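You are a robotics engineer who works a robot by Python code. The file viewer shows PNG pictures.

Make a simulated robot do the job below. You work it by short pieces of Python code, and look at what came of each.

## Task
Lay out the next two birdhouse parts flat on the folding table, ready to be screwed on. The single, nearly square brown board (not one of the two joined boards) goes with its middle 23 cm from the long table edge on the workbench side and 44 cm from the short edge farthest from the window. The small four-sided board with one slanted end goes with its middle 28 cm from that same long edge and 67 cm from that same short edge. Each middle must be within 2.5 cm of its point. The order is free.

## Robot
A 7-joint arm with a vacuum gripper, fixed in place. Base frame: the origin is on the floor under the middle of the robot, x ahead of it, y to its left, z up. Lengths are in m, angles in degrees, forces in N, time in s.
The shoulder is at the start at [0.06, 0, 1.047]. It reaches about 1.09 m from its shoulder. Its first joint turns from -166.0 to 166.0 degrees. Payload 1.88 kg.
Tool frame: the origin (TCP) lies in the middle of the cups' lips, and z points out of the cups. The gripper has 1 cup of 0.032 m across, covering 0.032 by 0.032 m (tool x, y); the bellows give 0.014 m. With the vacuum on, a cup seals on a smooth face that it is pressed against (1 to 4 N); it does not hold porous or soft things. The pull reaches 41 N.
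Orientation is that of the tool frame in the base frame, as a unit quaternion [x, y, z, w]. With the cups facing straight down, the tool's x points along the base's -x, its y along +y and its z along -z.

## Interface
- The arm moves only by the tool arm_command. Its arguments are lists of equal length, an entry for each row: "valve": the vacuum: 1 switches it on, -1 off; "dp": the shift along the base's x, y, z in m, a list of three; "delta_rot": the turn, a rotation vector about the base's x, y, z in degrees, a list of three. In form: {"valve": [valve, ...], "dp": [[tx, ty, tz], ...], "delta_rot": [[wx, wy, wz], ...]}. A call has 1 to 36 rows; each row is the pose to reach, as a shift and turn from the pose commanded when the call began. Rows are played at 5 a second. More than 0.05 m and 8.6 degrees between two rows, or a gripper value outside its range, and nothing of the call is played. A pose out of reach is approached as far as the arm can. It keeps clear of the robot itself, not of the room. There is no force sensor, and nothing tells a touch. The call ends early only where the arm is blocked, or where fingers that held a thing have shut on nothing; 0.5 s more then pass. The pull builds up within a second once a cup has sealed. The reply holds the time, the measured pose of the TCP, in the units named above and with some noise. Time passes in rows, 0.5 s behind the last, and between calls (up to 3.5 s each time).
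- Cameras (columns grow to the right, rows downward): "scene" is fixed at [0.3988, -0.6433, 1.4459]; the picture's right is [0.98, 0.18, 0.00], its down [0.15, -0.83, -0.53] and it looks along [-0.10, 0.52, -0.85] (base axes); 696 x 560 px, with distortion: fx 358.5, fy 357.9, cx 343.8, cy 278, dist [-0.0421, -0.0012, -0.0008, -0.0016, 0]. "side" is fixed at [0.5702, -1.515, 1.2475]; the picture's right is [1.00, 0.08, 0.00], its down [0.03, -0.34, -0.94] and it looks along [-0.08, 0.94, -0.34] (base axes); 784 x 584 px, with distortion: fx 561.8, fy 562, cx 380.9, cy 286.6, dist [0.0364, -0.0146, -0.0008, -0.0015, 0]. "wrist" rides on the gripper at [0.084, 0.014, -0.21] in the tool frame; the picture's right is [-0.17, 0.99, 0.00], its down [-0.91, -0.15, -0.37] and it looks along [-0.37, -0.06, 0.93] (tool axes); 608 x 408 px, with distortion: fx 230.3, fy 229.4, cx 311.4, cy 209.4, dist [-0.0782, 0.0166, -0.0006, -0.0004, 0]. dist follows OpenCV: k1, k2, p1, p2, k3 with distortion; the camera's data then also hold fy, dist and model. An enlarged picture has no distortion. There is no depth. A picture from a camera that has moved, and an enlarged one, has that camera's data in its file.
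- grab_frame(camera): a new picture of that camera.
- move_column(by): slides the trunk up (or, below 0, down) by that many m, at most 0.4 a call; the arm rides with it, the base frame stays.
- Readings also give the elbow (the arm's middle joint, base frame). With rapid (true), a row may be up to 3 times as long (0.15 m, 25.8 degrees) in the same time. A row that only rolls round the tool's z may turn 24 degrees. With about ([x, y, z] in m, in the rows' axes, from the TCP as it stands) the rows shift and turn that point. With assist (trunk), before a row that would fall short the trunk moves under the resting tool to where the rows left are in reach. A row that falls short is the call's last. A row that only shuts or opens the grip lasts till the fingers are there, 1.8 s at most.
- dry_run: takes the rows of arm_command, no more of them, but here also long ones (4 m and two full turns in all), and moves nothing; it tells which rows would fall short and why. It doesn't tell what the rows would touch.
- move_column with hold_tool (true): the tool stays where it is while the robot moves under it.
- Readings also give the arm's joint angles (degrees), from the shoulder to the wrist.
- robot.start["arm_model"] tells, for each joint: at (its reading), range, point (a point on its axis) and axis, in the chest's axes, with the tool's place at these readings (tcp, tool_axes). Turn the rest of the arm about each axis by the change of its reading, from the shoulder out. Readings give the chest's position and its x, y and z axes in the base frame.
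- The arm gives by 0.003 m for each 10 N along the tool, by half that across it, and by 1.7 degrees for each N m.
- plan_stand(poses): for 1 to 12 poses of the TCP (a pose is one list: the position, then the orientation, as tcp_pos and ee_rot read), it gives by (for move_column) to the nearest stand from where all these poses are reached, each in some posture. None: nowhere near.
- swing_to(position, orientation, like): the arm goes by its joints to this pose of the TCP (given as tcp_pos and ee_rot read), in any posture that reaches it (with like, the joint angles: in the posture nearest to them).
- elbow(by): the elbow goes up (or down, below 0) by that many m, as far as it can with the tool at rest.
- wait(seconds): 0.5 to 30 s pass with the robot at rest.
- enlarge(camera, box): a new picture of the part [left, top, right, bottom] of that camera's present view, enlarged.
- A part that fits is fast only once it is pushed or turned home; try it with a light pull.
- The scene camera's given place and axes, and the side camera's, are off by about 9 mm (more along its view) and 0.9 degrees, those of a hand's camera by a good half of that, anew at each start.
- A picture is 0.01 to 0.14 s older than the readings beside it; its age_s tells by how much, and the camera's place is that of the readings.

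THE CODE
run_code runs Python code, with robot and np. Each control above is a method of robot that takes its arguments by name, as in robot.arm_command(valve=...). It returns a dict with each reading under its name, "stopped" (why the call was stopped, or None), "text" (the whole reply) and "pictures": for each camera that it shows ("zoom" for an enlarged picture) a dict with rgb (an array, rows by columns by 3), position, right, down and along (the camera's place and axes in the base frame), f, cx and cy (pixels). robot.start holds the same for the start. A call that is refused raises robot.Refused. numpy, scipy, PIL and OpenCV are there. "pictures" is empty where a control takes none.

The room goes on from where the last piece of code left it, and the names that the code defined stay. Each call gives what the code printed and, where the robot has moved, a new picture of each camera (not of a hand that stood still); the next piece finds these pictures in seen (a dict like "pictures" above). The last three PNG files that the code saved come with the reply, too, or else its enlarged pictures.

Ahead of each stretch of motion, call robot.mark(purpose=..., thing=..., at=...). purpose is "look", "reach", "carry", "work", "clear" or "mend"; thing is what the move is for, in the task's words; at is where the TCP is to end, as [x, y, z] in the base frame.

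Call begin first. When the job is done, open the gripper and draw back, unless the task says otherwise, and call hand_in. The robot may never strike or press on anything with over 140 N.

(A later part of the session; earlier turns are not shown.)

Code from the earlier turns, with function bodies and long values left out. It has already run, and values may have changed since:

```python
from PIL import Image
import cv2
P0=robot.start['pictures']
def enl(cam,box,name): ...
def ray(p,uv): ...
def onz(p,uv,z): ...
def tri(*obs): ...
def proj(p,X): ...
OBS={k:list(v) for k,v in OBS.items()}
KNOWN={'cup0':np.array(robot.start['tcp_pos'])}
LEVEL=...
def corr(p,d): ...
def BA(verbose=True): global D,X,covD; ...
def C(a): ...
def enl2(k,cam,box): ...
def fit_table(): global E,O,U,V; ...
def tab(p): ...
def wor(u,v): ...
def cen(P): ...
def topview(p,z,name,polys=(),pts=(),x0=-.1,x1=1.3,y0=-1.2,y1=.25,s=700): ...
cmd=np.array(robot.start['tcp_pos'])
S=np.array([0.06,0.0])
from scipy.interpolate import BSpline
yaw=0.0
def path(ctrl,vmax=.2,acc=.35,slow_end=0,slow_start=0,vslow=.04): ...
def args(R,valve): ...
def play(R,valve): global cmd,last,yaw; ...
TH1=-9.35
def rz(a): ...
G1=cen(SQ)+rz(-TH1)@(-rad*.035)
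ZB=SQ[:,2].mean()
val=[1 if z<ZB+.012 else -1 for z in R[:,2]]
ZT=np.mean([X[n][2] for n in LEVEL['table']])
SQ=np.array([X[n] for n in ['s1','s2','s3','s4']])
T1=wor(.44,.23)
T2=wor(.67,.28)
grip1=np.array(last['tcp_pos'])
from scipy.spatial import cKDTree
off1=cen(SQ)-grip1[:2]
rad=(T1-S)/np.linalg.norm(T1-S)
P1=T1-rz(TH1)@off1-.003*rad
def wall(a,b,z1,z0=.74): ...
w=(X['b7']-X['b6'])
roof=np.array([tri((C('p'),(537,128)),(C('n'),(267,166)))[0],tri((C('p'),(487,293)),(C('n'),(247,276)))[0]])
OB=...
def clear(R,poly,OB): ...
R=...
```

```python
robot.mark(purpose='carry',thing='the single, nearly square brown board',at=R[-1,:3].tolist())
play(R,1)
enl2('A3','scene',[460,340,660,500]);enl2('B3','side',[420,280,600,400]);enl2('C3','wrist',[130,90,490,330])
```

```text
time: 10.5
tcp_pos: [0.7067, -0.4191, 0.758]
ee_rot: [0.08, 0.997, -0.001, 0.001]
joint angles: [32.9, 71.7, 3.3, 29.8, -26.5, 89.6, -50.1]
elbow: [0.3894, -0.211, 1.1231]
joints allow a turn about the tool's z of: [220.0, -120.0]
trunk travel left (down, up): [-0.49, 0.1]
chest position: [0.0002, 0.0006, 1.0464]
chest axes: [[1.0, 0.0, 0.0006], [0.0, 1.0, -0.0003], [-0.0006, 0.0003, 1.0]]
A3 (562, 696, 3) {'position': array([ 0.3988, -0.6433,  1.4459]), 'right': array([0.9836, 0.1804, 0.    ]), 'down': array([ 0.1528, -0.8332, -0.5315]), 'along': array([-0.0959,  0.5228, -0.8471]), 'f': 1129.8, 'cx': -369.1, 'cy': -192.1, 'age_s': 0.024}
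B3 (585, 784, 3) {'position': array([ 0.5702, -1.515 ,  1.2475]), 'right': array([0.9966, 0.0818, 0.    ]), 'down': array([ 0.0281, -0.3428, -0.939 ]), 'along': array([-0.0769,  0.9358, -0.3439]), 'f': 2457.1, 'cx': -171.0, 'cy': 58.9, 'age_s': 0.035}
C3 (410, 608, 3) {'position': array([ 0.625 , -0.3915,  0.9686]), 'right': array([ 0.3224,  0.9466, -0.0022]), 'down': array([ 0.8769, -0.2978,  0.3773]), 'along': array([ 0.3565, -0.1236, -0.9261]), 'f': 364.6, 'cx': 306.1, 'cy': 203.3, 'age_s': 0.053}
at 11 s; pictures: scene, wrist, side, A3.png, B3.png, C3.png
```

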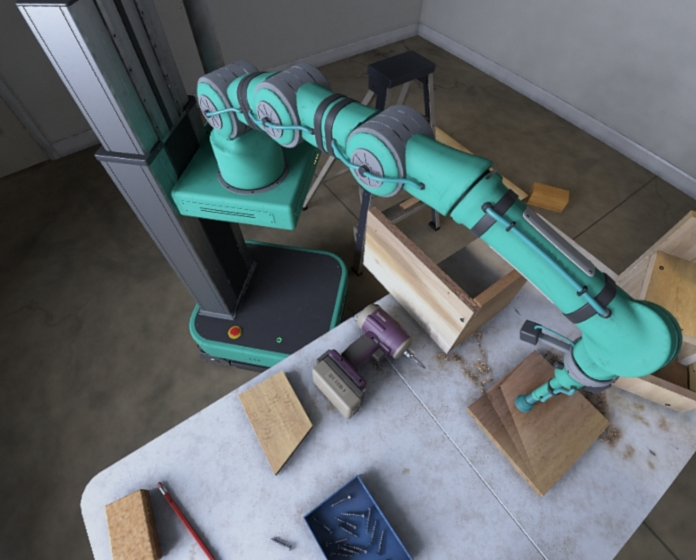

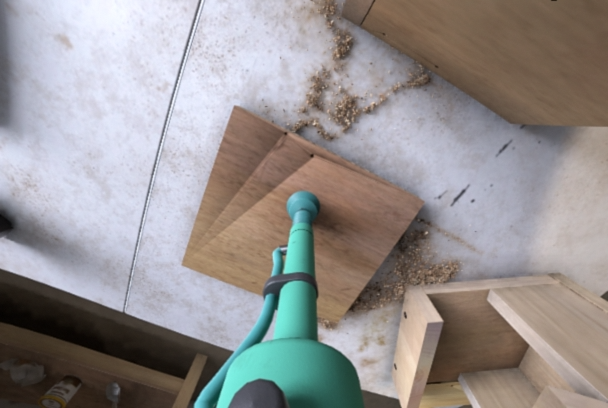

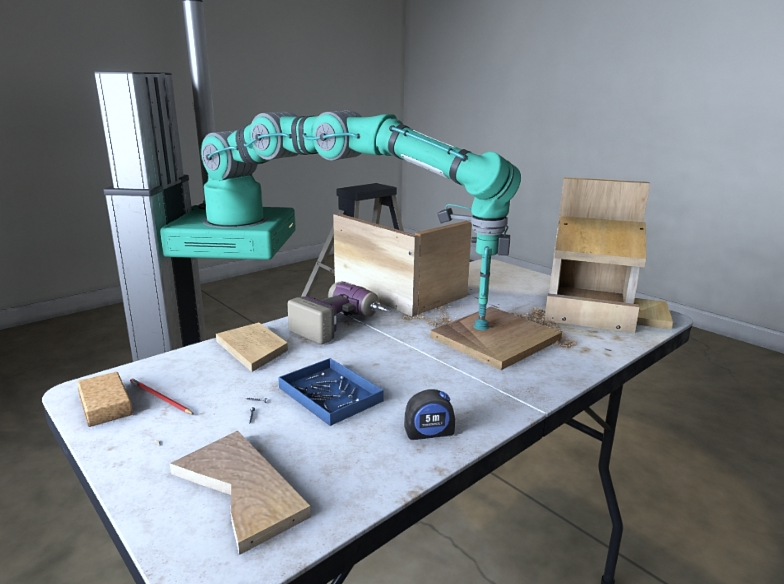

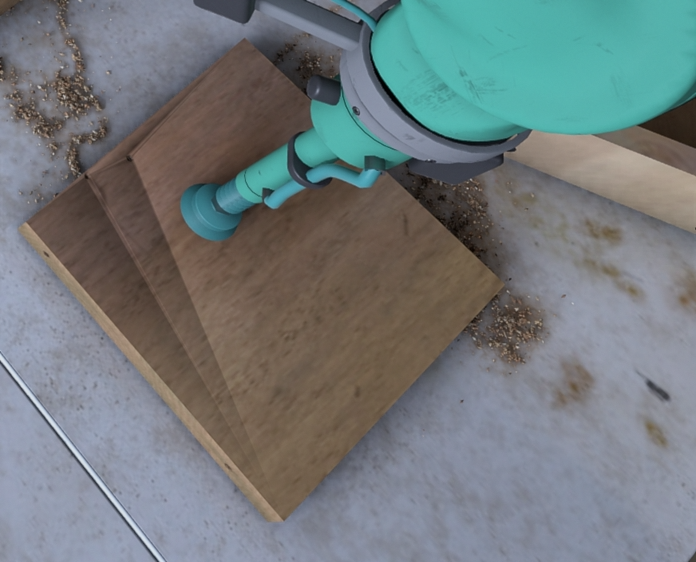

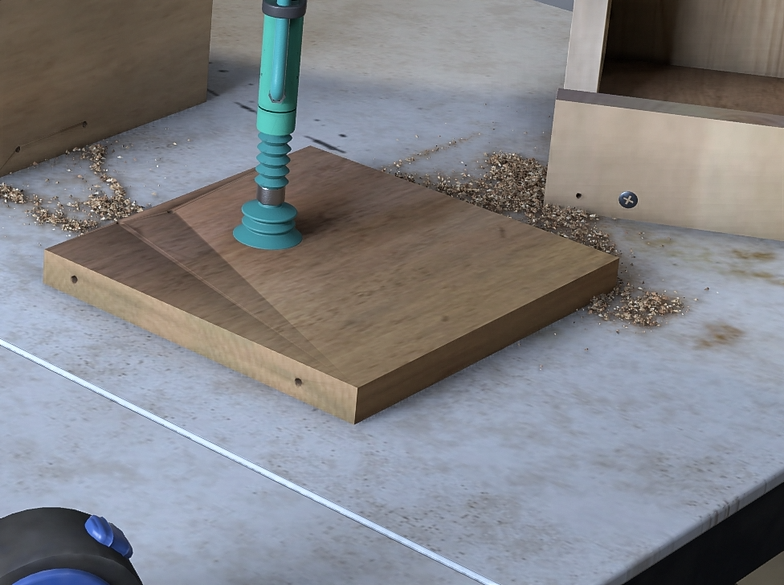

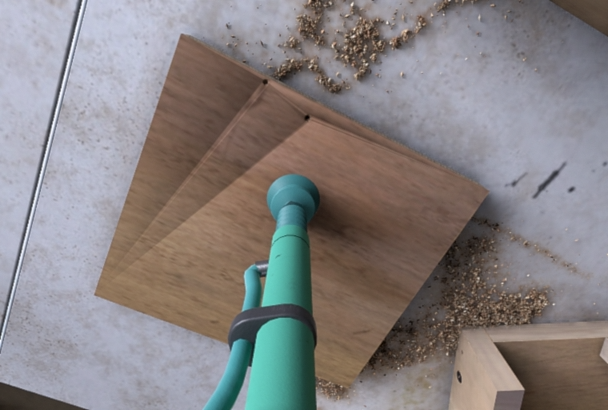

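```python
OBS['n1']=[('A3',(246,39)),('B3',(311,146)),('C3',(490,190))]
OBS['n2']=[('A3',(505,284)),('B3',(620,258)),('C3',(348,389))]
OBS['n3']=[('A3',(283,521)),('B3',(358,387)),('C3',(94,295.5))]
OBS['n4']=[('A3',(26,222)),('B3',(45,249)),('C3',(180,34))]
OBS['cup2']=[('A3',(209.5,212)),('B3',(268,236)),('C3',(294,200.5))];KNOWN['cup2']=np.array(last['tcp_pos'])
BA(False)
ZT=np.mean([X[n][2] for n in LEVEL['table']]);fit_table()
SQ2=np.array([X[n] for n in ['n1','n2','n3','n4']]);TR=np.array([X[n] for n in LEVEL['ttop']])
T1=wor(.44,.23);T2=wor(.67,.28);print(ZT,SQ2,'middle',tab(cen(SQ2)),TR,cen(TR),T2)
print('drill',tri((C('scene0'),(350,408)),(C('side0'),(323,313))),tri((C('scene0'),(387,327)),(C('side0'),(353,286))))
print('tape',[onz(C('x'),uv,ZT) for uv in [(95,518),(245,505),(83,490)]])
```

```text
cost 21.06422559875087
scene [-0.0021 -0.0002 -0.003 ] [1.1703 0.1559 0.066 ]
side [-0.0028  0.0003  0.0086] [-0.179   0.824  -0.1366]
wrist [0.0059 0.0036 0.0015] [ 0.497   0.4759 -0.0076]
225.07953921203963 W 0.6113087978159779 L 1.2004402775398553 O [ 1.2091 -0.2887] res [ 0.0016  0.002   0.0024 -0.0044 -0.0012 -0.0004  0.0001 -0.0006 -0.0005
 -0.0004 -0.0015  0.0018  0.0011  0.0005  0.0004 -0.0001 -0.0009  0.0001
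  0.0003 -0.0013 -0.0001  0.0006  0.0011 -0.0009  0.0002  0.      0.0001]
0.7405964128147113 [[ 0.7393 -0.303   0.7576]
 [ 0.8688 -0.4309  0.7577]
 [ 0.7281 -0.5728  0.7581]
 [ 0.5987 -0.4448  0.7582]] middle [0.4413 0.2313] [[ 0.1672 -0.4994  0.7581]
 [ 0.2374 -0.436   0.758 ]
 [ 0.3186 -0.5269  0.7581]
 [ 0.2739 -0.6176  0.7582]] [ 0.2479 -0.5216] [ 0.5378 -0.5654]
drill (array([ 0.3836, -0.4954,  0.8099]), [0.0016, 0.0016]) (array([ 0.4264, -0.3295,  0.8074]), [0.001, 0.001])
tape [array([ 0.5623, -0.7987,  0.7406]), array([ 0.6314, -0.7831,  0.7406]), array([ 0.5562, -0.7773,  0.7406])]
at 11 s; pictures: none, as the robot has not moved
```

```python
G2=cen(TR)
R=path([[*cmd,yaw],[*cmd[:2],.785,yaw],[cmd[0]-.012,cmd[1],.81,yaw]],slow_start=.006)
R=np.vstack([[[*cmd,yaw]]*3,R])
robot.mark(purpose='clear',thing='the single, nearly square brown board',at=R[-1,:3].tolist())
play(R,-1)
pb=last['pictures']['side']['rgb'][325:372,428:470].astype(float); pa=seen['side']['rgb'][325:372,428:470].astype(float)
chg=np.abs(pa-pb).mean();print('change at board corner',chg)
if last['stopped'] is None and chg<12:
    R=path([[*cmd,yaw],[.655,-.428,.875,yaw],[.50,-.465,.885,yaw],[.33,-.505,.885,yaw],[*G2,.865,yaw],[*G2,.80,yaw],[*G2,.7545,yaw]],vmax=.22,slow_end=.015,vslow=.035)
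    R=np.vstack([R,R[-1:]])
    val=[1 if z<.77 else -1 for z in R[:,2]]
    t=robot.dry_run(**args(R,val))['text'];print(len(R),t)
    if 'every row' in t:
        robot.mark(purpose='reach',thing='the small four-sided board with one slanted end',at=R[-1,:3].tolist())
        play(R,val)
        enl2('B4','side',[195,290,315,390]);enl2('C4','wrist',[130,90,490,330])
```

```text
time: 13.8
tcp_pos: [0.6953, -0.4192, 0.8118]
ee_rot: [0.08, 0.997, -0.001, 0.0]
joint angles: [33.4, 64.3, 4.1, 34.8, -27.2, 91.4, -51.3]
elbow: [0.3729, -0.2056, 1.1673]
joints allow a turn about the tool's z of: [230.0, -120.0]
trunk travel left (down, up): [-0.49, 0.1]
chest position: [0.0005, 0.0, 1.0461]
chest axes: [[1.0, 0.0, -0.001], [0.0, 1.0, 0.0005], [0.001, -0.0005, 1.0]]
Traceback (most recent call last):
  File "code18", line 7, in <module>
    pb=last['pictures']['side']['rgb'][325:372,428:470].astype(float); pa=seen['side']['rgb'][325:372,428:470].astype(float)
       ~~~~~~~~~~~~~~~~^^^^^^^^
KeyError: 'side'
at 14 s; pictures: scene, wrist, side
```

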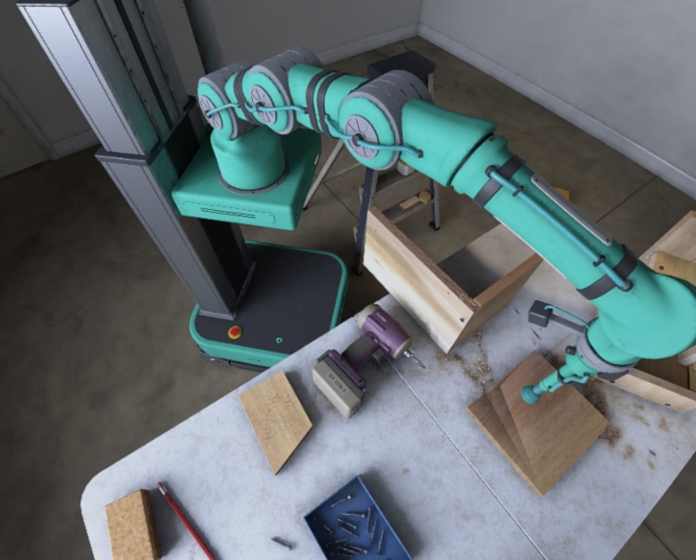

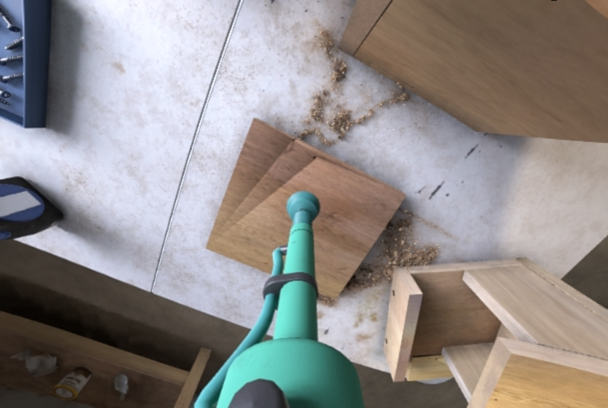

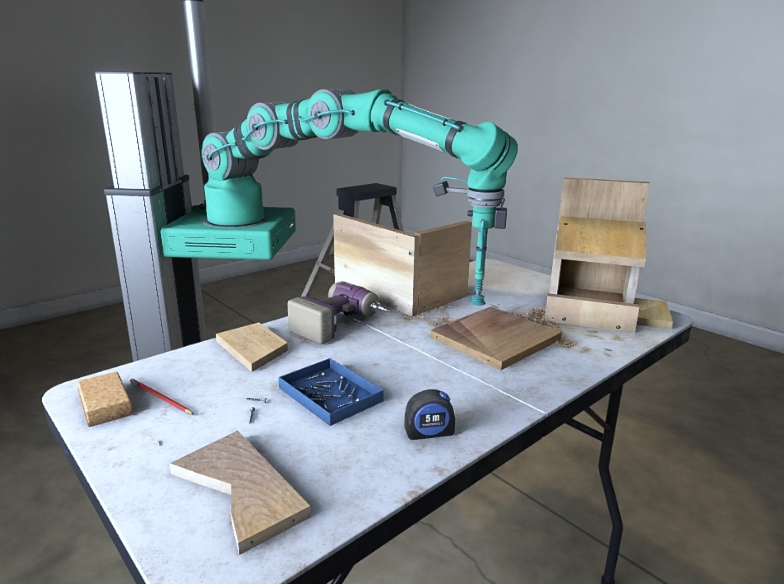

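```python
print('yellow piece',np.array([onz(C('a'),uv,.758) for uv in [(246,222),(432,243),(467,361),(265,336)]]))
R=path([[*cmd,yaw],[.655,-.432,.875,yaw],[.50,-.475,.885,yaw],[.33,-.51,.885,yaw],[*G2,.865,yaw],[*G2,.80,yaw],[*G2,.7535,yaw]],vmax=.22,slow_end=.015,vslow=.035)
R=np.vstack([R,R[-1:]])
val=[1 if z<.77 else -1 for z in R[:,2]]
t=robot.dry_run(**args(R,val))['text'];print(len(R),t)
if 'every row' in t:
    robot.mark(purpose='reach',thing='the small four-sided board with one slanted end',at=R[-1,:3].tolist())
    play(R,val)
    enl2('B4','side',[195,290,315,390]);enl2('C4','wrist',[130,90,490,330])
```

```text
yellow piece [[ 1.0851 -0.2198  0.758 ]
 [ 1.1518 -0.237   0.758 ]
 [ 1.1172 -0.3569  0.758 ]
 [ 1.051  -0.3395  0.758 ]]
19 every row is in reach
time: 17.6
tcp_pos: [0.2477, -0.522, 0.7573]
ee_rot: [0.079, 0.997, -0.002, 0.002]
joint angles: [70.2, 23.8, 29.8, 83.0, -13.0, 50.2, -74.4]
elbow: [0.1522, -0.2452, 1.3133]
joints allow a turn about the tool's z of: [240.0, -90.0]
trunk travel left (down, up): [-0.49, 0.1]
chest position: [-0.0007, 0.0006, 1.0466]
chest axes: [[1.0, 0.0, 0.0007], [0.0, 1.0, -0.0007], [-0.0007, 0.0007, 1.0]]
B4 (585, 784, 3) {'position': array([ 0.5702, -1.515 ,  1.2475]), 'right': array([0.9966, 0.0818, 0.    ]), 'down': array([ 0.0281, -0.3428, -0.939 ]), 'along': array([-0.0769,  0.9358, -0.3439]), 'f': 3291.7, 'cx': 1126.3, 'cy': -19.8, 'age_s': 0.033}
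C4 (410, 608, 3) {'position': array([ 0.1668, -0.4943,  0.9679]), 'right': array([ 0.321 ,  0.9471, -0.0027]), 'down': array([ 0.8767, -0.2961,  0.379 ]), 'along': array([ 0.3582, -0.124 , -0.9254]), 'f': 364.6, 'cx': 306.1, 'cy': 203.3, 'age_s': 0.051}
at 18 s; pictures: scene, wrist, side, B4.png, C4.png
```

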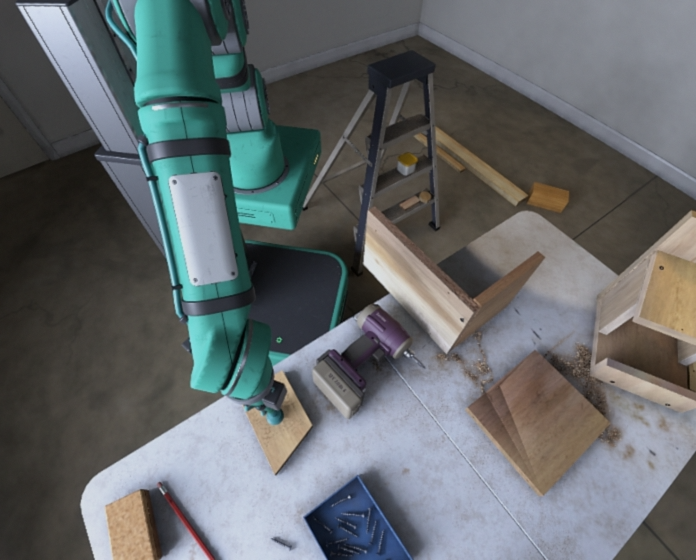

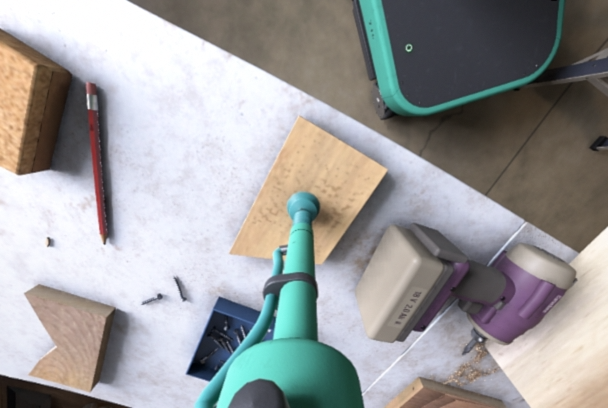

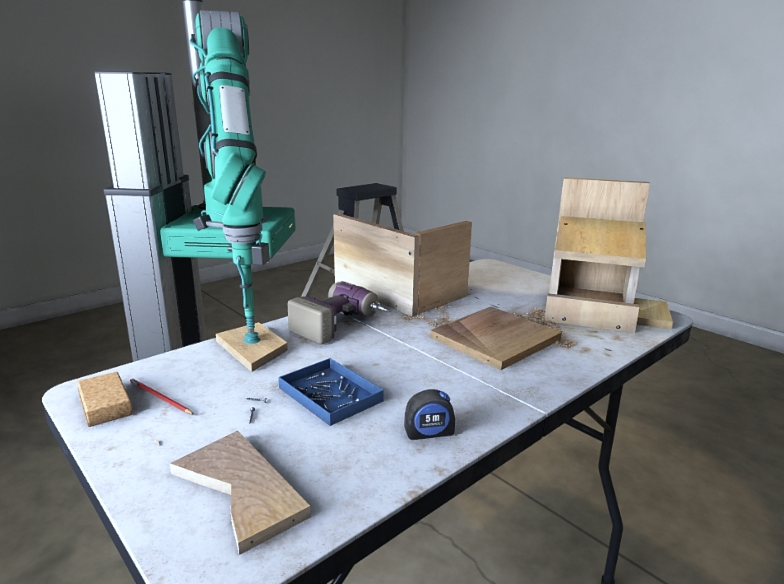

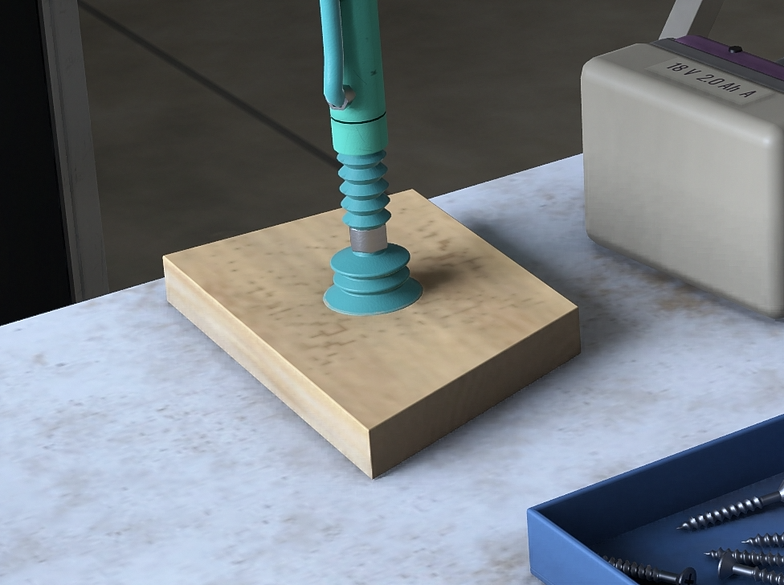

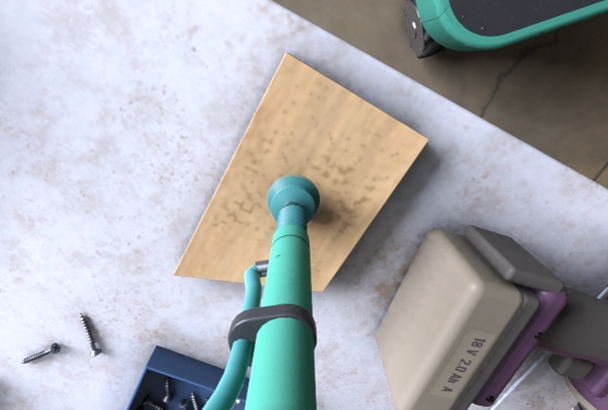

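```python
grip2=np.array(last['tcp_pos'])
bb=np.array(cv2.minAreaRect((TR[:,:2]*1000).astype(np.float32))[0])/1000
mid=(2*cen(TR)+bb)/3
dth=2.8
P2=T2-rz(dth)@(mid-grip2[:2]);print(P2,mid,bb)
y0=yaw;y1=yaw+dth
R=path([[*cmd[:2],.757,y0],[*cmd[:2],.81,y0],[cmd[0]+.005,cmd[1]-.005,.875,y0],[.39,-.555,.88,y0+dth/2],[*P2,.875,y1],[*P2,.81,y1],[*P2,.756,y1]],vmax=.18,slow_start=.008,slow_end=.018,vslow=.03)
bat=np.array([onz(C('C4'),uv,.812) for uv in [(430,230),(468,226),(565,283),(525,305),(470,409)]]+[[.3836,-.4954,.812]]);print(bat)
OB2={'battery':np.vstack([wall(bat[i],bat[(i+1)%6],.815) for i in range(6)]),'tray':np.vstack([wall(X['y1'],X['y2'],.763),wall(X['y1'],X['y3'],.763)]),'square':wall(X['n3'],X['n4'],.758)}
Rr=R.copy();Rr[:,3]-=y0
import io,contextlib,re
buf=io.StringIO()
with contextlib.redirect_stdout(buf): clear(Rr,TR[:,:2]-grip2[:2],OB2)
mn=min(float(x) for x in re.findall(r'float64\(([\d.]+)\)',buf.getvalue()));print('least clearance',mn)
t=robot.dry_run(**args(R,1))['text'];print(len(R),t)
if mn>.025 and 'every row' in t:
    robot.mark(purpose='carry',thing='the small four-sided board with one slanted end',at=R[-1,:3].tolist())
    play(R,1)
    enl2('A5','scene',[360,410,520,540]);enl2('B5','side',[340,310,480,410]);enl2('C5','wrist',[130,90,490,330])
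else: print(buf.getvalue())
```

```text
[ 0.5349 -0.5642] [ 0.2505 -0.5234] [ 0.2556 -0.5268]
[[ 0.2635 -0.4576  0.812 ]
 [ 0.2672 -0.4401  0.812 ]
 [ 0.3149 -0.3986  0.812 ]
 [ 0.3221 -0.4193  0.812 ]
 [ 0.3882 -0.4585  0.812 ]
 [ 0.3836 -0.4954  0.812 ]]
least clearance 0.003
19 every row is in reach
[ 0.248  -0.5217  0.762   0.    ] {'battery': np.float64(0.005), 'tray': np.float64(0.081), 'square': np.float64(0.292)} wrist dist 0.555
[ 0.248  -0.5217  0.7695  0.0001] {'battery': np.float64(0.005), 'tray': np.float64(0.081), 'square': np.float64(0.291)} wrist dist 0.555
[ 0.2485 -0.522   0.7886  0.0024] {'battery': np.float64(0.005), 'tray': np.float64(0.08), 'square': np.float64(0.291)} wrist dist 0.557
[ 0.2519 -0.5235  0.8204  0.0269] {'battery': np.float64(0.003), 'tray': np.float64(0.086), 'square': np.float64(0.292)} wrist dist 0.563
[ 0.2661 -0.5279  0.852   0.1526] {'battery': np.float64(0.019), 'tray': np.float64(0.095), 'square': np.float64(0.286)} wrist dist 0.578
[ 0.2955 -0.535   0.8694  0.4396] {'battery': np.float64(0.036), 'tray': np.float64(0.096), 'square': np.float64(0.268)} wrist dist 0.598
[ 0.3294 -0.5418  0.876   0.7803] {'battery': np.float64(0.043), 'tray': np.float64(0.095), 'square': np.float64(0.244)} wrist dist 0.62
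[ 0.3641 -0.5478  0.878   1.1289] {'battery': np.float64(0.045), 'tray': np.float64(0.097), 'square': np.float64(0.22)} wrist dist 0.641
[ 0.3991 -0.5528  0.8783  1.4772] {'battery': np.float64(0.045), 'tray': np.float64(0.097), 'square': np.float64(0.198)} wrist dist 0.663
[ 0.4342 -0.5567  0.8775  1.8225] {'battery': np.float64(0.045), 'tray': np.float64(0.096), 'square': np.float64(0.178)} wrist dist 0.685
[ 0.4692 -0.5598  0.874   2.1638] {'battery': np.float64(0.054), 'tray': np.float64(0.094), 'square': np.float64(0.158)} wrist dist 0.706
[ 0.5029 -0.5622  0.8642  2.4905] {'battery': np.float64(0.068), 'tray': np.float64(0.092), 'square': np.float64(0.134)} wrist dist 0.726
[ 0.5268 -0.5637  0.8394  2.7219] {'battery': np.float64(0.079), 'tray': np.float64(0.08), 'square': np.float64(0.106)} wrist dist 0.738
[ 0.5338 -0.5641  0.8061  2.7893] {'battery': np.float64(0.085), 'tray': np.float64(0.065), 'square': np.float64(0.086)} wrist dist 0.74
[ 0.5348 -0.5642  0.7828  2.7987] {'battery': np.float64(0.086), 'tray': np.float64(0.061), 'square': np.float64(0.08)} wrist dist 0.739
[ 0.5349 -0.5642  0.7728  2.7997] {'battery': np.float64(0.086), 'tray': np.float64(0.061), 'square': np.float64(0.08)} wrist dist 0.738
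[ 0.5349 -0.5642  0.7669  2.7999] {'battery': np.float64(0.086), 'tray': np.float64(0.061), 'square': np.float64(0.08)} wrist dist 0.738
[ 0.5349 -0.5642  0.761   2.8   ] {'battery': np.float64(0.086), 'tray': np.float64(0.061), 'square': np.float64(0.08)} wrist dist 0.738
[ 0.5349 -0.5642  0.756   2.8   ] {'battery': np.float64(0.086), 'tray': np.float64(0.061), 'square': np.float64(0.08)} wrist dist 0.738
at 18 s; pictures: scene, wrist, side
```

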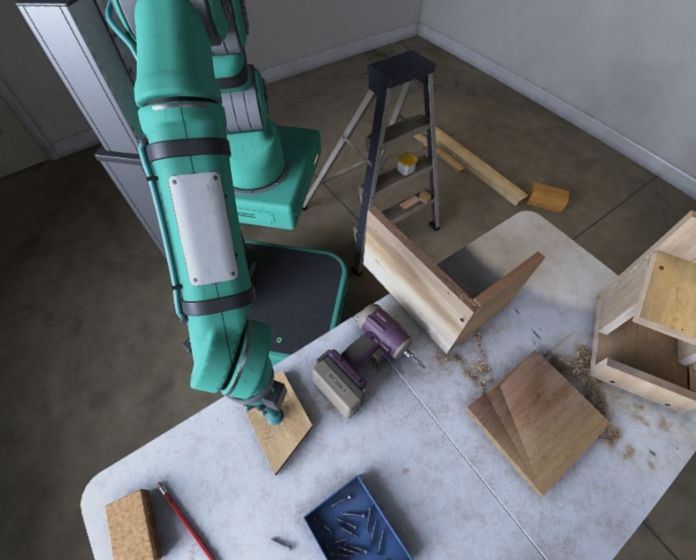

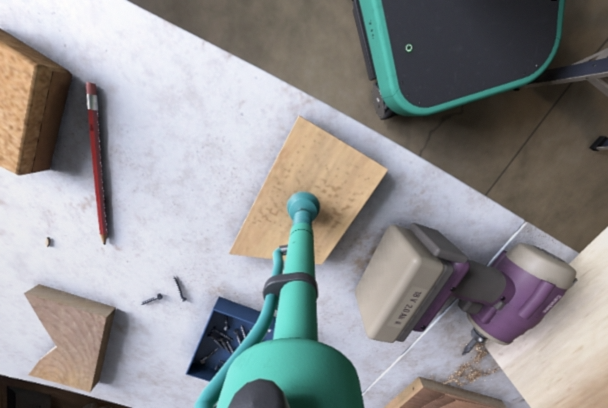

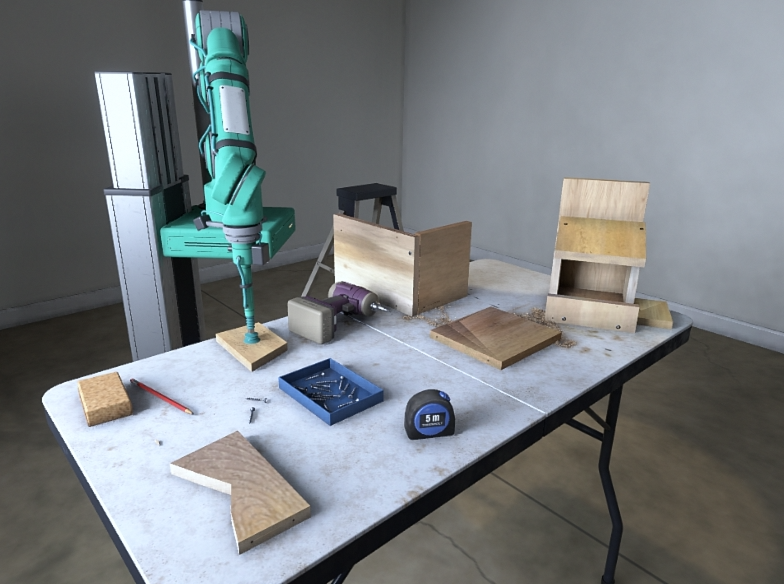

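```python
bat=np.array([onz(C('C4'),(430,230),.745),onz(C('C4'),(468,226),.75),onz(C('C4'),(565,283),.812),onz(C('scene0'),(366,386),.81),[.3836,-.4954,.812],onz(C('C4'),(377,335),.745)]);print(bat)
OB2['battery']=np.vstack([wall(bat[i],bat[(i+1)%6],.818) for i in range(6)])
R=path([[*cmd[:2],.757,y0],[*cmd[:2],.82,y0],[cmd[0],cmd[1]-.005,.88,y0],[.39,-.56,.88,y0+dth/2],[*P2,.875,y1],[*P2,.81,y1],[*P2,.756,y1]],vmax=.18,slow_start=.008,slow_end=.018,vslow=.03)
Rr=R.copy();Rr[:,3]-=y0
buf=io.StringIO()
with contextlib.redirect_stdout(buf): clear(Rr,TR[:,:2]-grip2[:2],OB2)
mn=min(float(x) for x in re.findall(r'float64\(([\d.]+)\)',buf.getvalue()));print('least clearance',mn)
t=robot.dry_run(**args(R,1))['text'];print(len(R),t)
if mn>.025 and 'every row' in t:
    robot.mark(purpose='carry',thing='the small four-sided board with one slanted end',at=R[-1,:3].tolist())
    play(R,1)
    enl2('A5','scene',[360,410,520,540]);enl2('B5','side',[340,310,480,410]);enl2('C5','wrist',[130,90,490,330])
else: print(buf.getvalue())
```

```text
[[ 0.3026 -0.4437  0.745 ]
 [ 0.3049 -0.4203  0.75  ]
 [ 0.3149 -0.3986  0.812 ]
 [ 0.4037 -0.4528  0.81  ]
 [ 0.3836 -0.4954  0.812 ]
 [ 0.3782 -0.5002  0.745 ]]
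least clearance 0.042
19 every row is in reach
time: 22.4
tcp_pos: [0.5355, -0.564, 0.7584]
ee_rot: [0.056, 0.998, 0.0, -0.001]
joint angles: [49.9, 59.7, 10.7, 42.5, -22.6, 79.4, -66.1]
elbow: [0.2967, -0.2844, 1.1742]
joints allow a turn about the tool's z of: [240.0, -100.0]
trunk travel left (down, up): [-0.49, 0.1]
chest position: [-0.0006, 0.0002, 1.0464]
chest axes: [[1.0, 0.0, 0.0006], [0.0, 1.0, -0.0004], [-0.0006, 0.0004, 1.0]]
A5 (562, 696, 3) {'position': array([ 0.3988, -0.6433,  1.4459]), 'right': array([0.9836, 0.1804, 0.    ]), 'down': array([ 0.1528, -0.8332, -0.5315]), 'along': array([-0.0959,  0.5228, -0.8471]), 'f': 1436.5, 'cx': -53.4, 'cy': -533.5, 'age_s': 0.037}
B5 (585, 784, 3) {'position': array([ 0.5702, -1.515 ,  1.2475]), 'right': array([0.9966, 0.0818, 0.    ]), 'down': array([ 0.0281, -0.3428, -0.939 ]), 'along': array([-0.0769,  0.9358, -0.3439]), 'f': 3147.4, 'cx': 228.9, 'cy': -118.3, 'age_s': 0.048}
C5 (410, 608, 3) {'position': array([ 0.4522, -0.5419,  0.9672]), 'right': array([0.2756, 0.9612, 0.0013]), 'down': array([ 0.8918, -0.2561,  0.3728]), 'along': array([ 0.3587, -0.1016, -0.9279]), 'f': 364.6, 'cx': 306.1, 'cy': 203.3, 'age_s': 0.033}
at 22 s; pictures: scene, wrist, side, A5.png, B5.png, C5.png
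```

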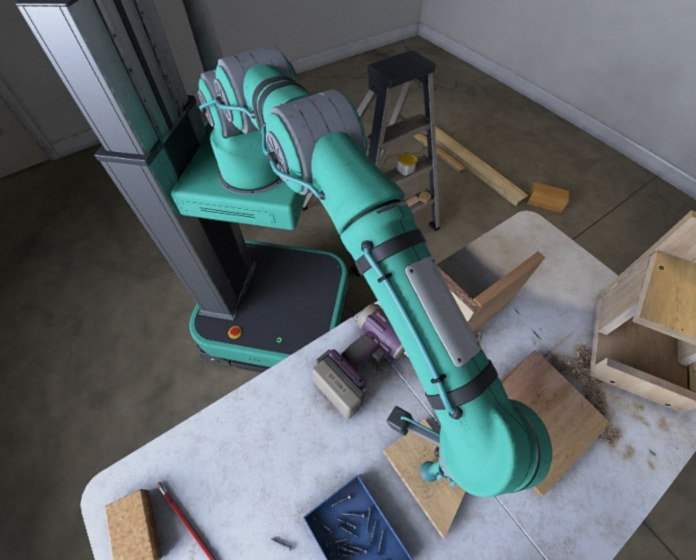

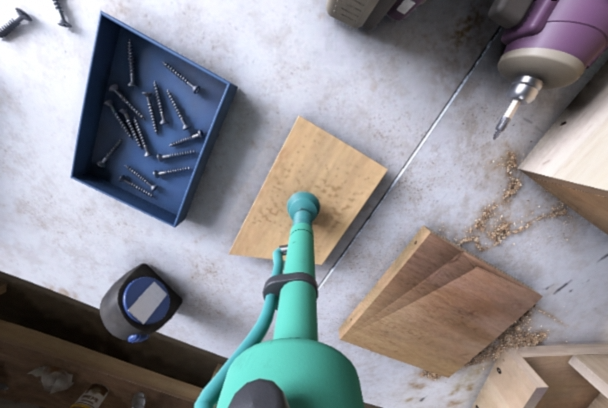

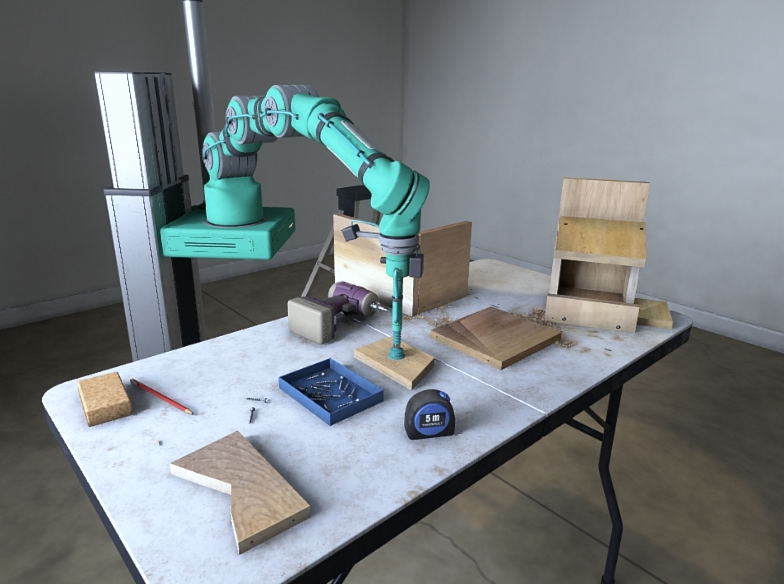

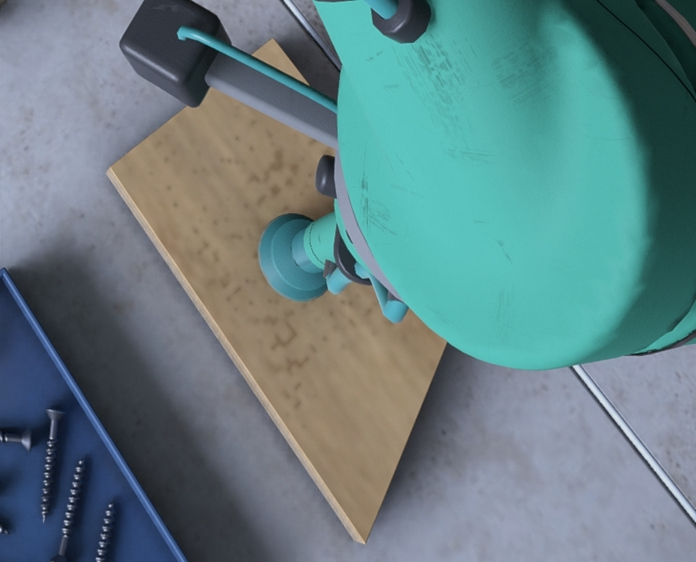

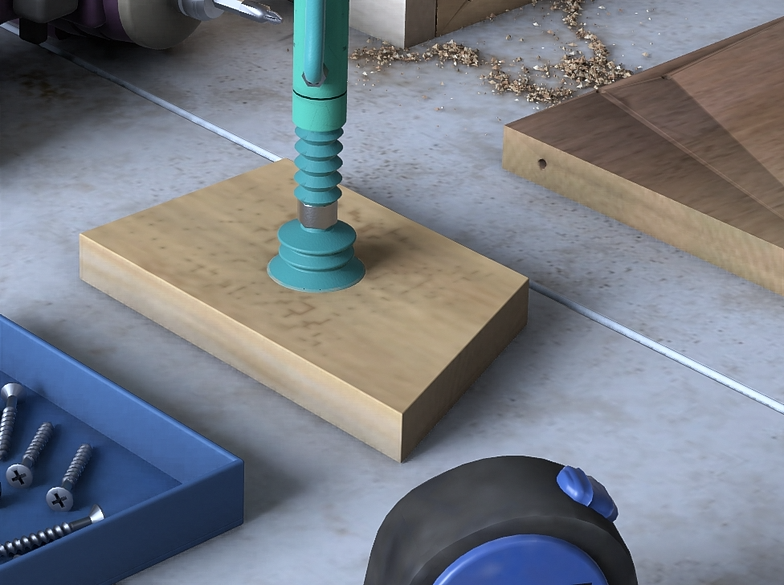

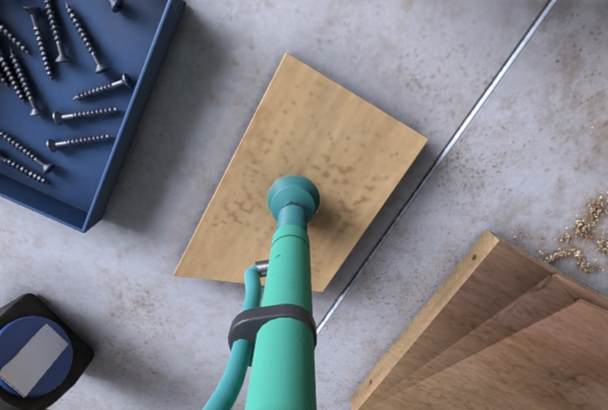

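```python
TR2=np.array([tri((C('B5'),(79,234)),(C('C5'),(286,52)))[0],tri((C('A5'),(273,38)),(C('C5'),(428,139)),(C('B5'),(285,158)))[0],tri((C('B5'),(529,279)),(C('C5'),(322,291)))[0],tri((C('B5'),(402,414)),(C('C5'),(174,275)),(C('A5'),(365,544)))[0]])
m=tab(cen(TR2));tt=tab(TR2);print(TR2,'centroid',m,'box middle',(tt.max(0)+tt.min(0))/2)
if np.linalg.norm(m-[.67,.28])<.012:
    R=path([[*cmd,yaw],[*cmd[:2],.81,yaw],[cmd[0]-.015,cmd[1]+.015,.87,yaw],[cmd[0]-.05,cmd[1]+.04,.93,yaw]],slow_start=.006)
    R=np.vstack([[[*cmd,yaw]]*3,R])
    robot.mark(purpose='clear',thing='the small four-sided board with one slanted end',at=R[-1,:3].tolist())
    play(R,-1)
    enl2('B6','side',[340,270,580,450])
```

```text
[[ 0.4516 -0.5446  0.7574]
 [ 0.5189 -0.479   0.7576]
 [ 0.6041 -0.5649  0.7565]
 [ 0.5641 -0.658   0.7567]] centroid [0.6717 0.2845] box middle [0.6695 0.2758]
time: 26.1
tcp_pos: [0.4839, -0.5266, 0.9293]
ee_rot: [0.056, 0.998, 0.001, -0.001]
joint angles: [51.0, 38.1, 10.6, 57.2, -25.9, 88.2, -70.5]
elbow: [0.2456, -0.2318, 1.3057]
joints allow a turn about the tool's z of: [240.0, -100.0]
trunk travel left (down, up): [-0.49, 0.1]
chest position: [0.0005, -0.0015, 1.0473]
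chest axes: [[1.0, 0.0, -0.0004], [0.0, 1.0, 0.0006], [0.0004, -0.0006, 1.0]]
B6 (585, 784, 3) {'position': array([ 0.5702, -1.515 ,  1.2475]), 'right': array([0.9966, 0.0818, 0.    ]), 'down': array([ 0.0281, -0.3428, -0.939 ]), 'along': array([-0.0769,  0.9358, -0.3439]), 'f': 1830.3, 'cx': 135.1, 'cy': 53.9, 'age_s': 0.03}
at 26 s; pictures: scene, wrist, side, B6.png
```

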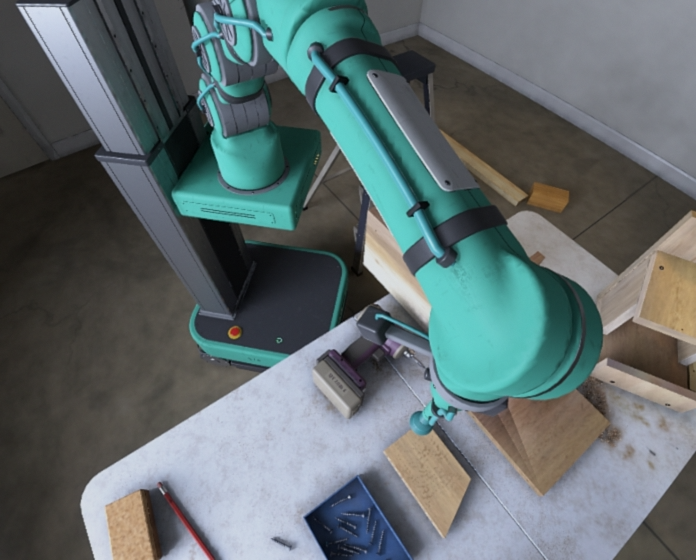

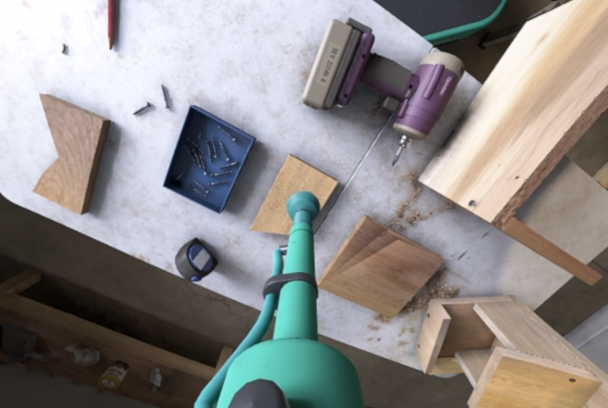

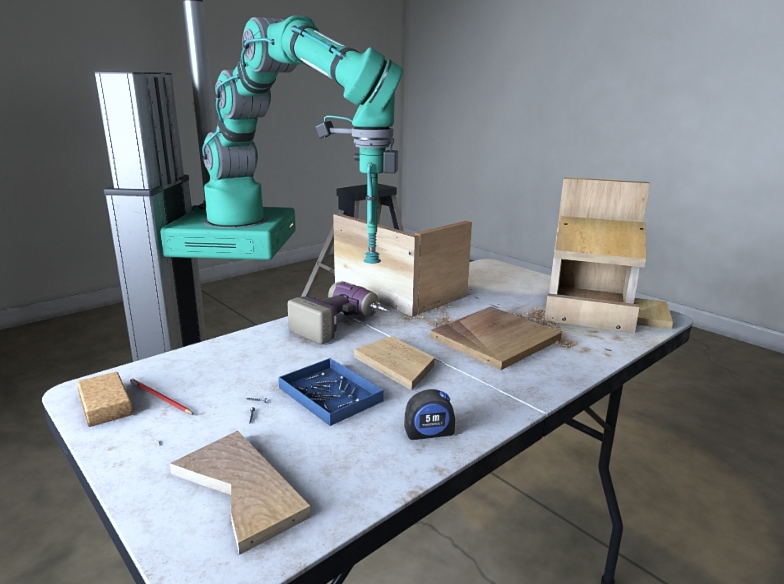

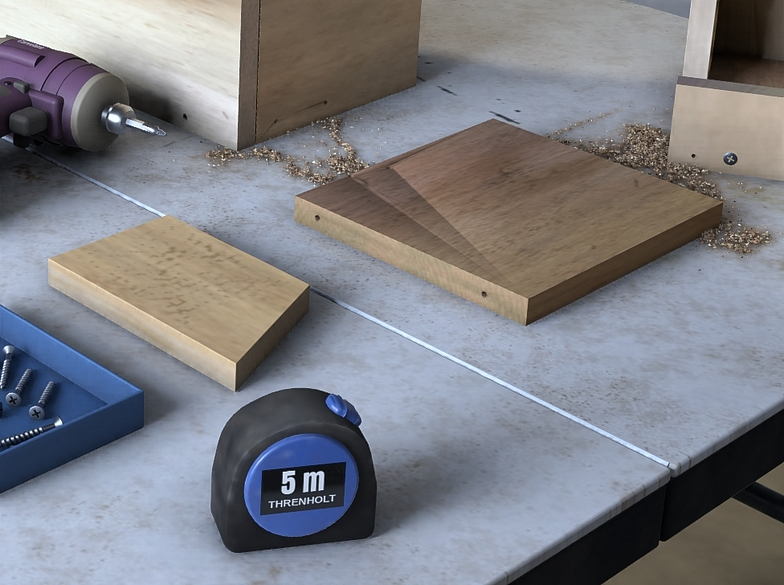

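```python
for n,uvs in {'square':[(494,119),(723,202),(529,298),(296,195)],'slanted':[(48,259),(168,214),(309,285),(236,363)]}.items():
    Q=np.array([onz(C('B6'),uv,.758) for uv in uvs]);print(n,tab(cen(Q)))
a=P0['side']['rgb'].astype(float);b=seen['side']['rgb'].astype(float)
Image.fromarray(np.clip(np.abs(a-b)*3,0,255).astype(np.uint8)).save('diff.png')
```

```text
square [0.4414 0.2314]
slanted [0.6717 0.2838]
at 26 s; pictures: diff.png
```

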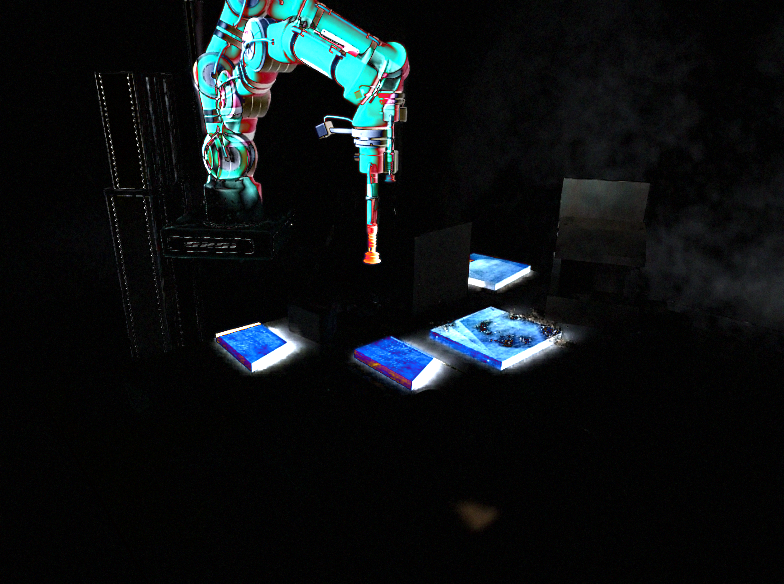

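Request:
hand_in()

```text
Handed in.
```

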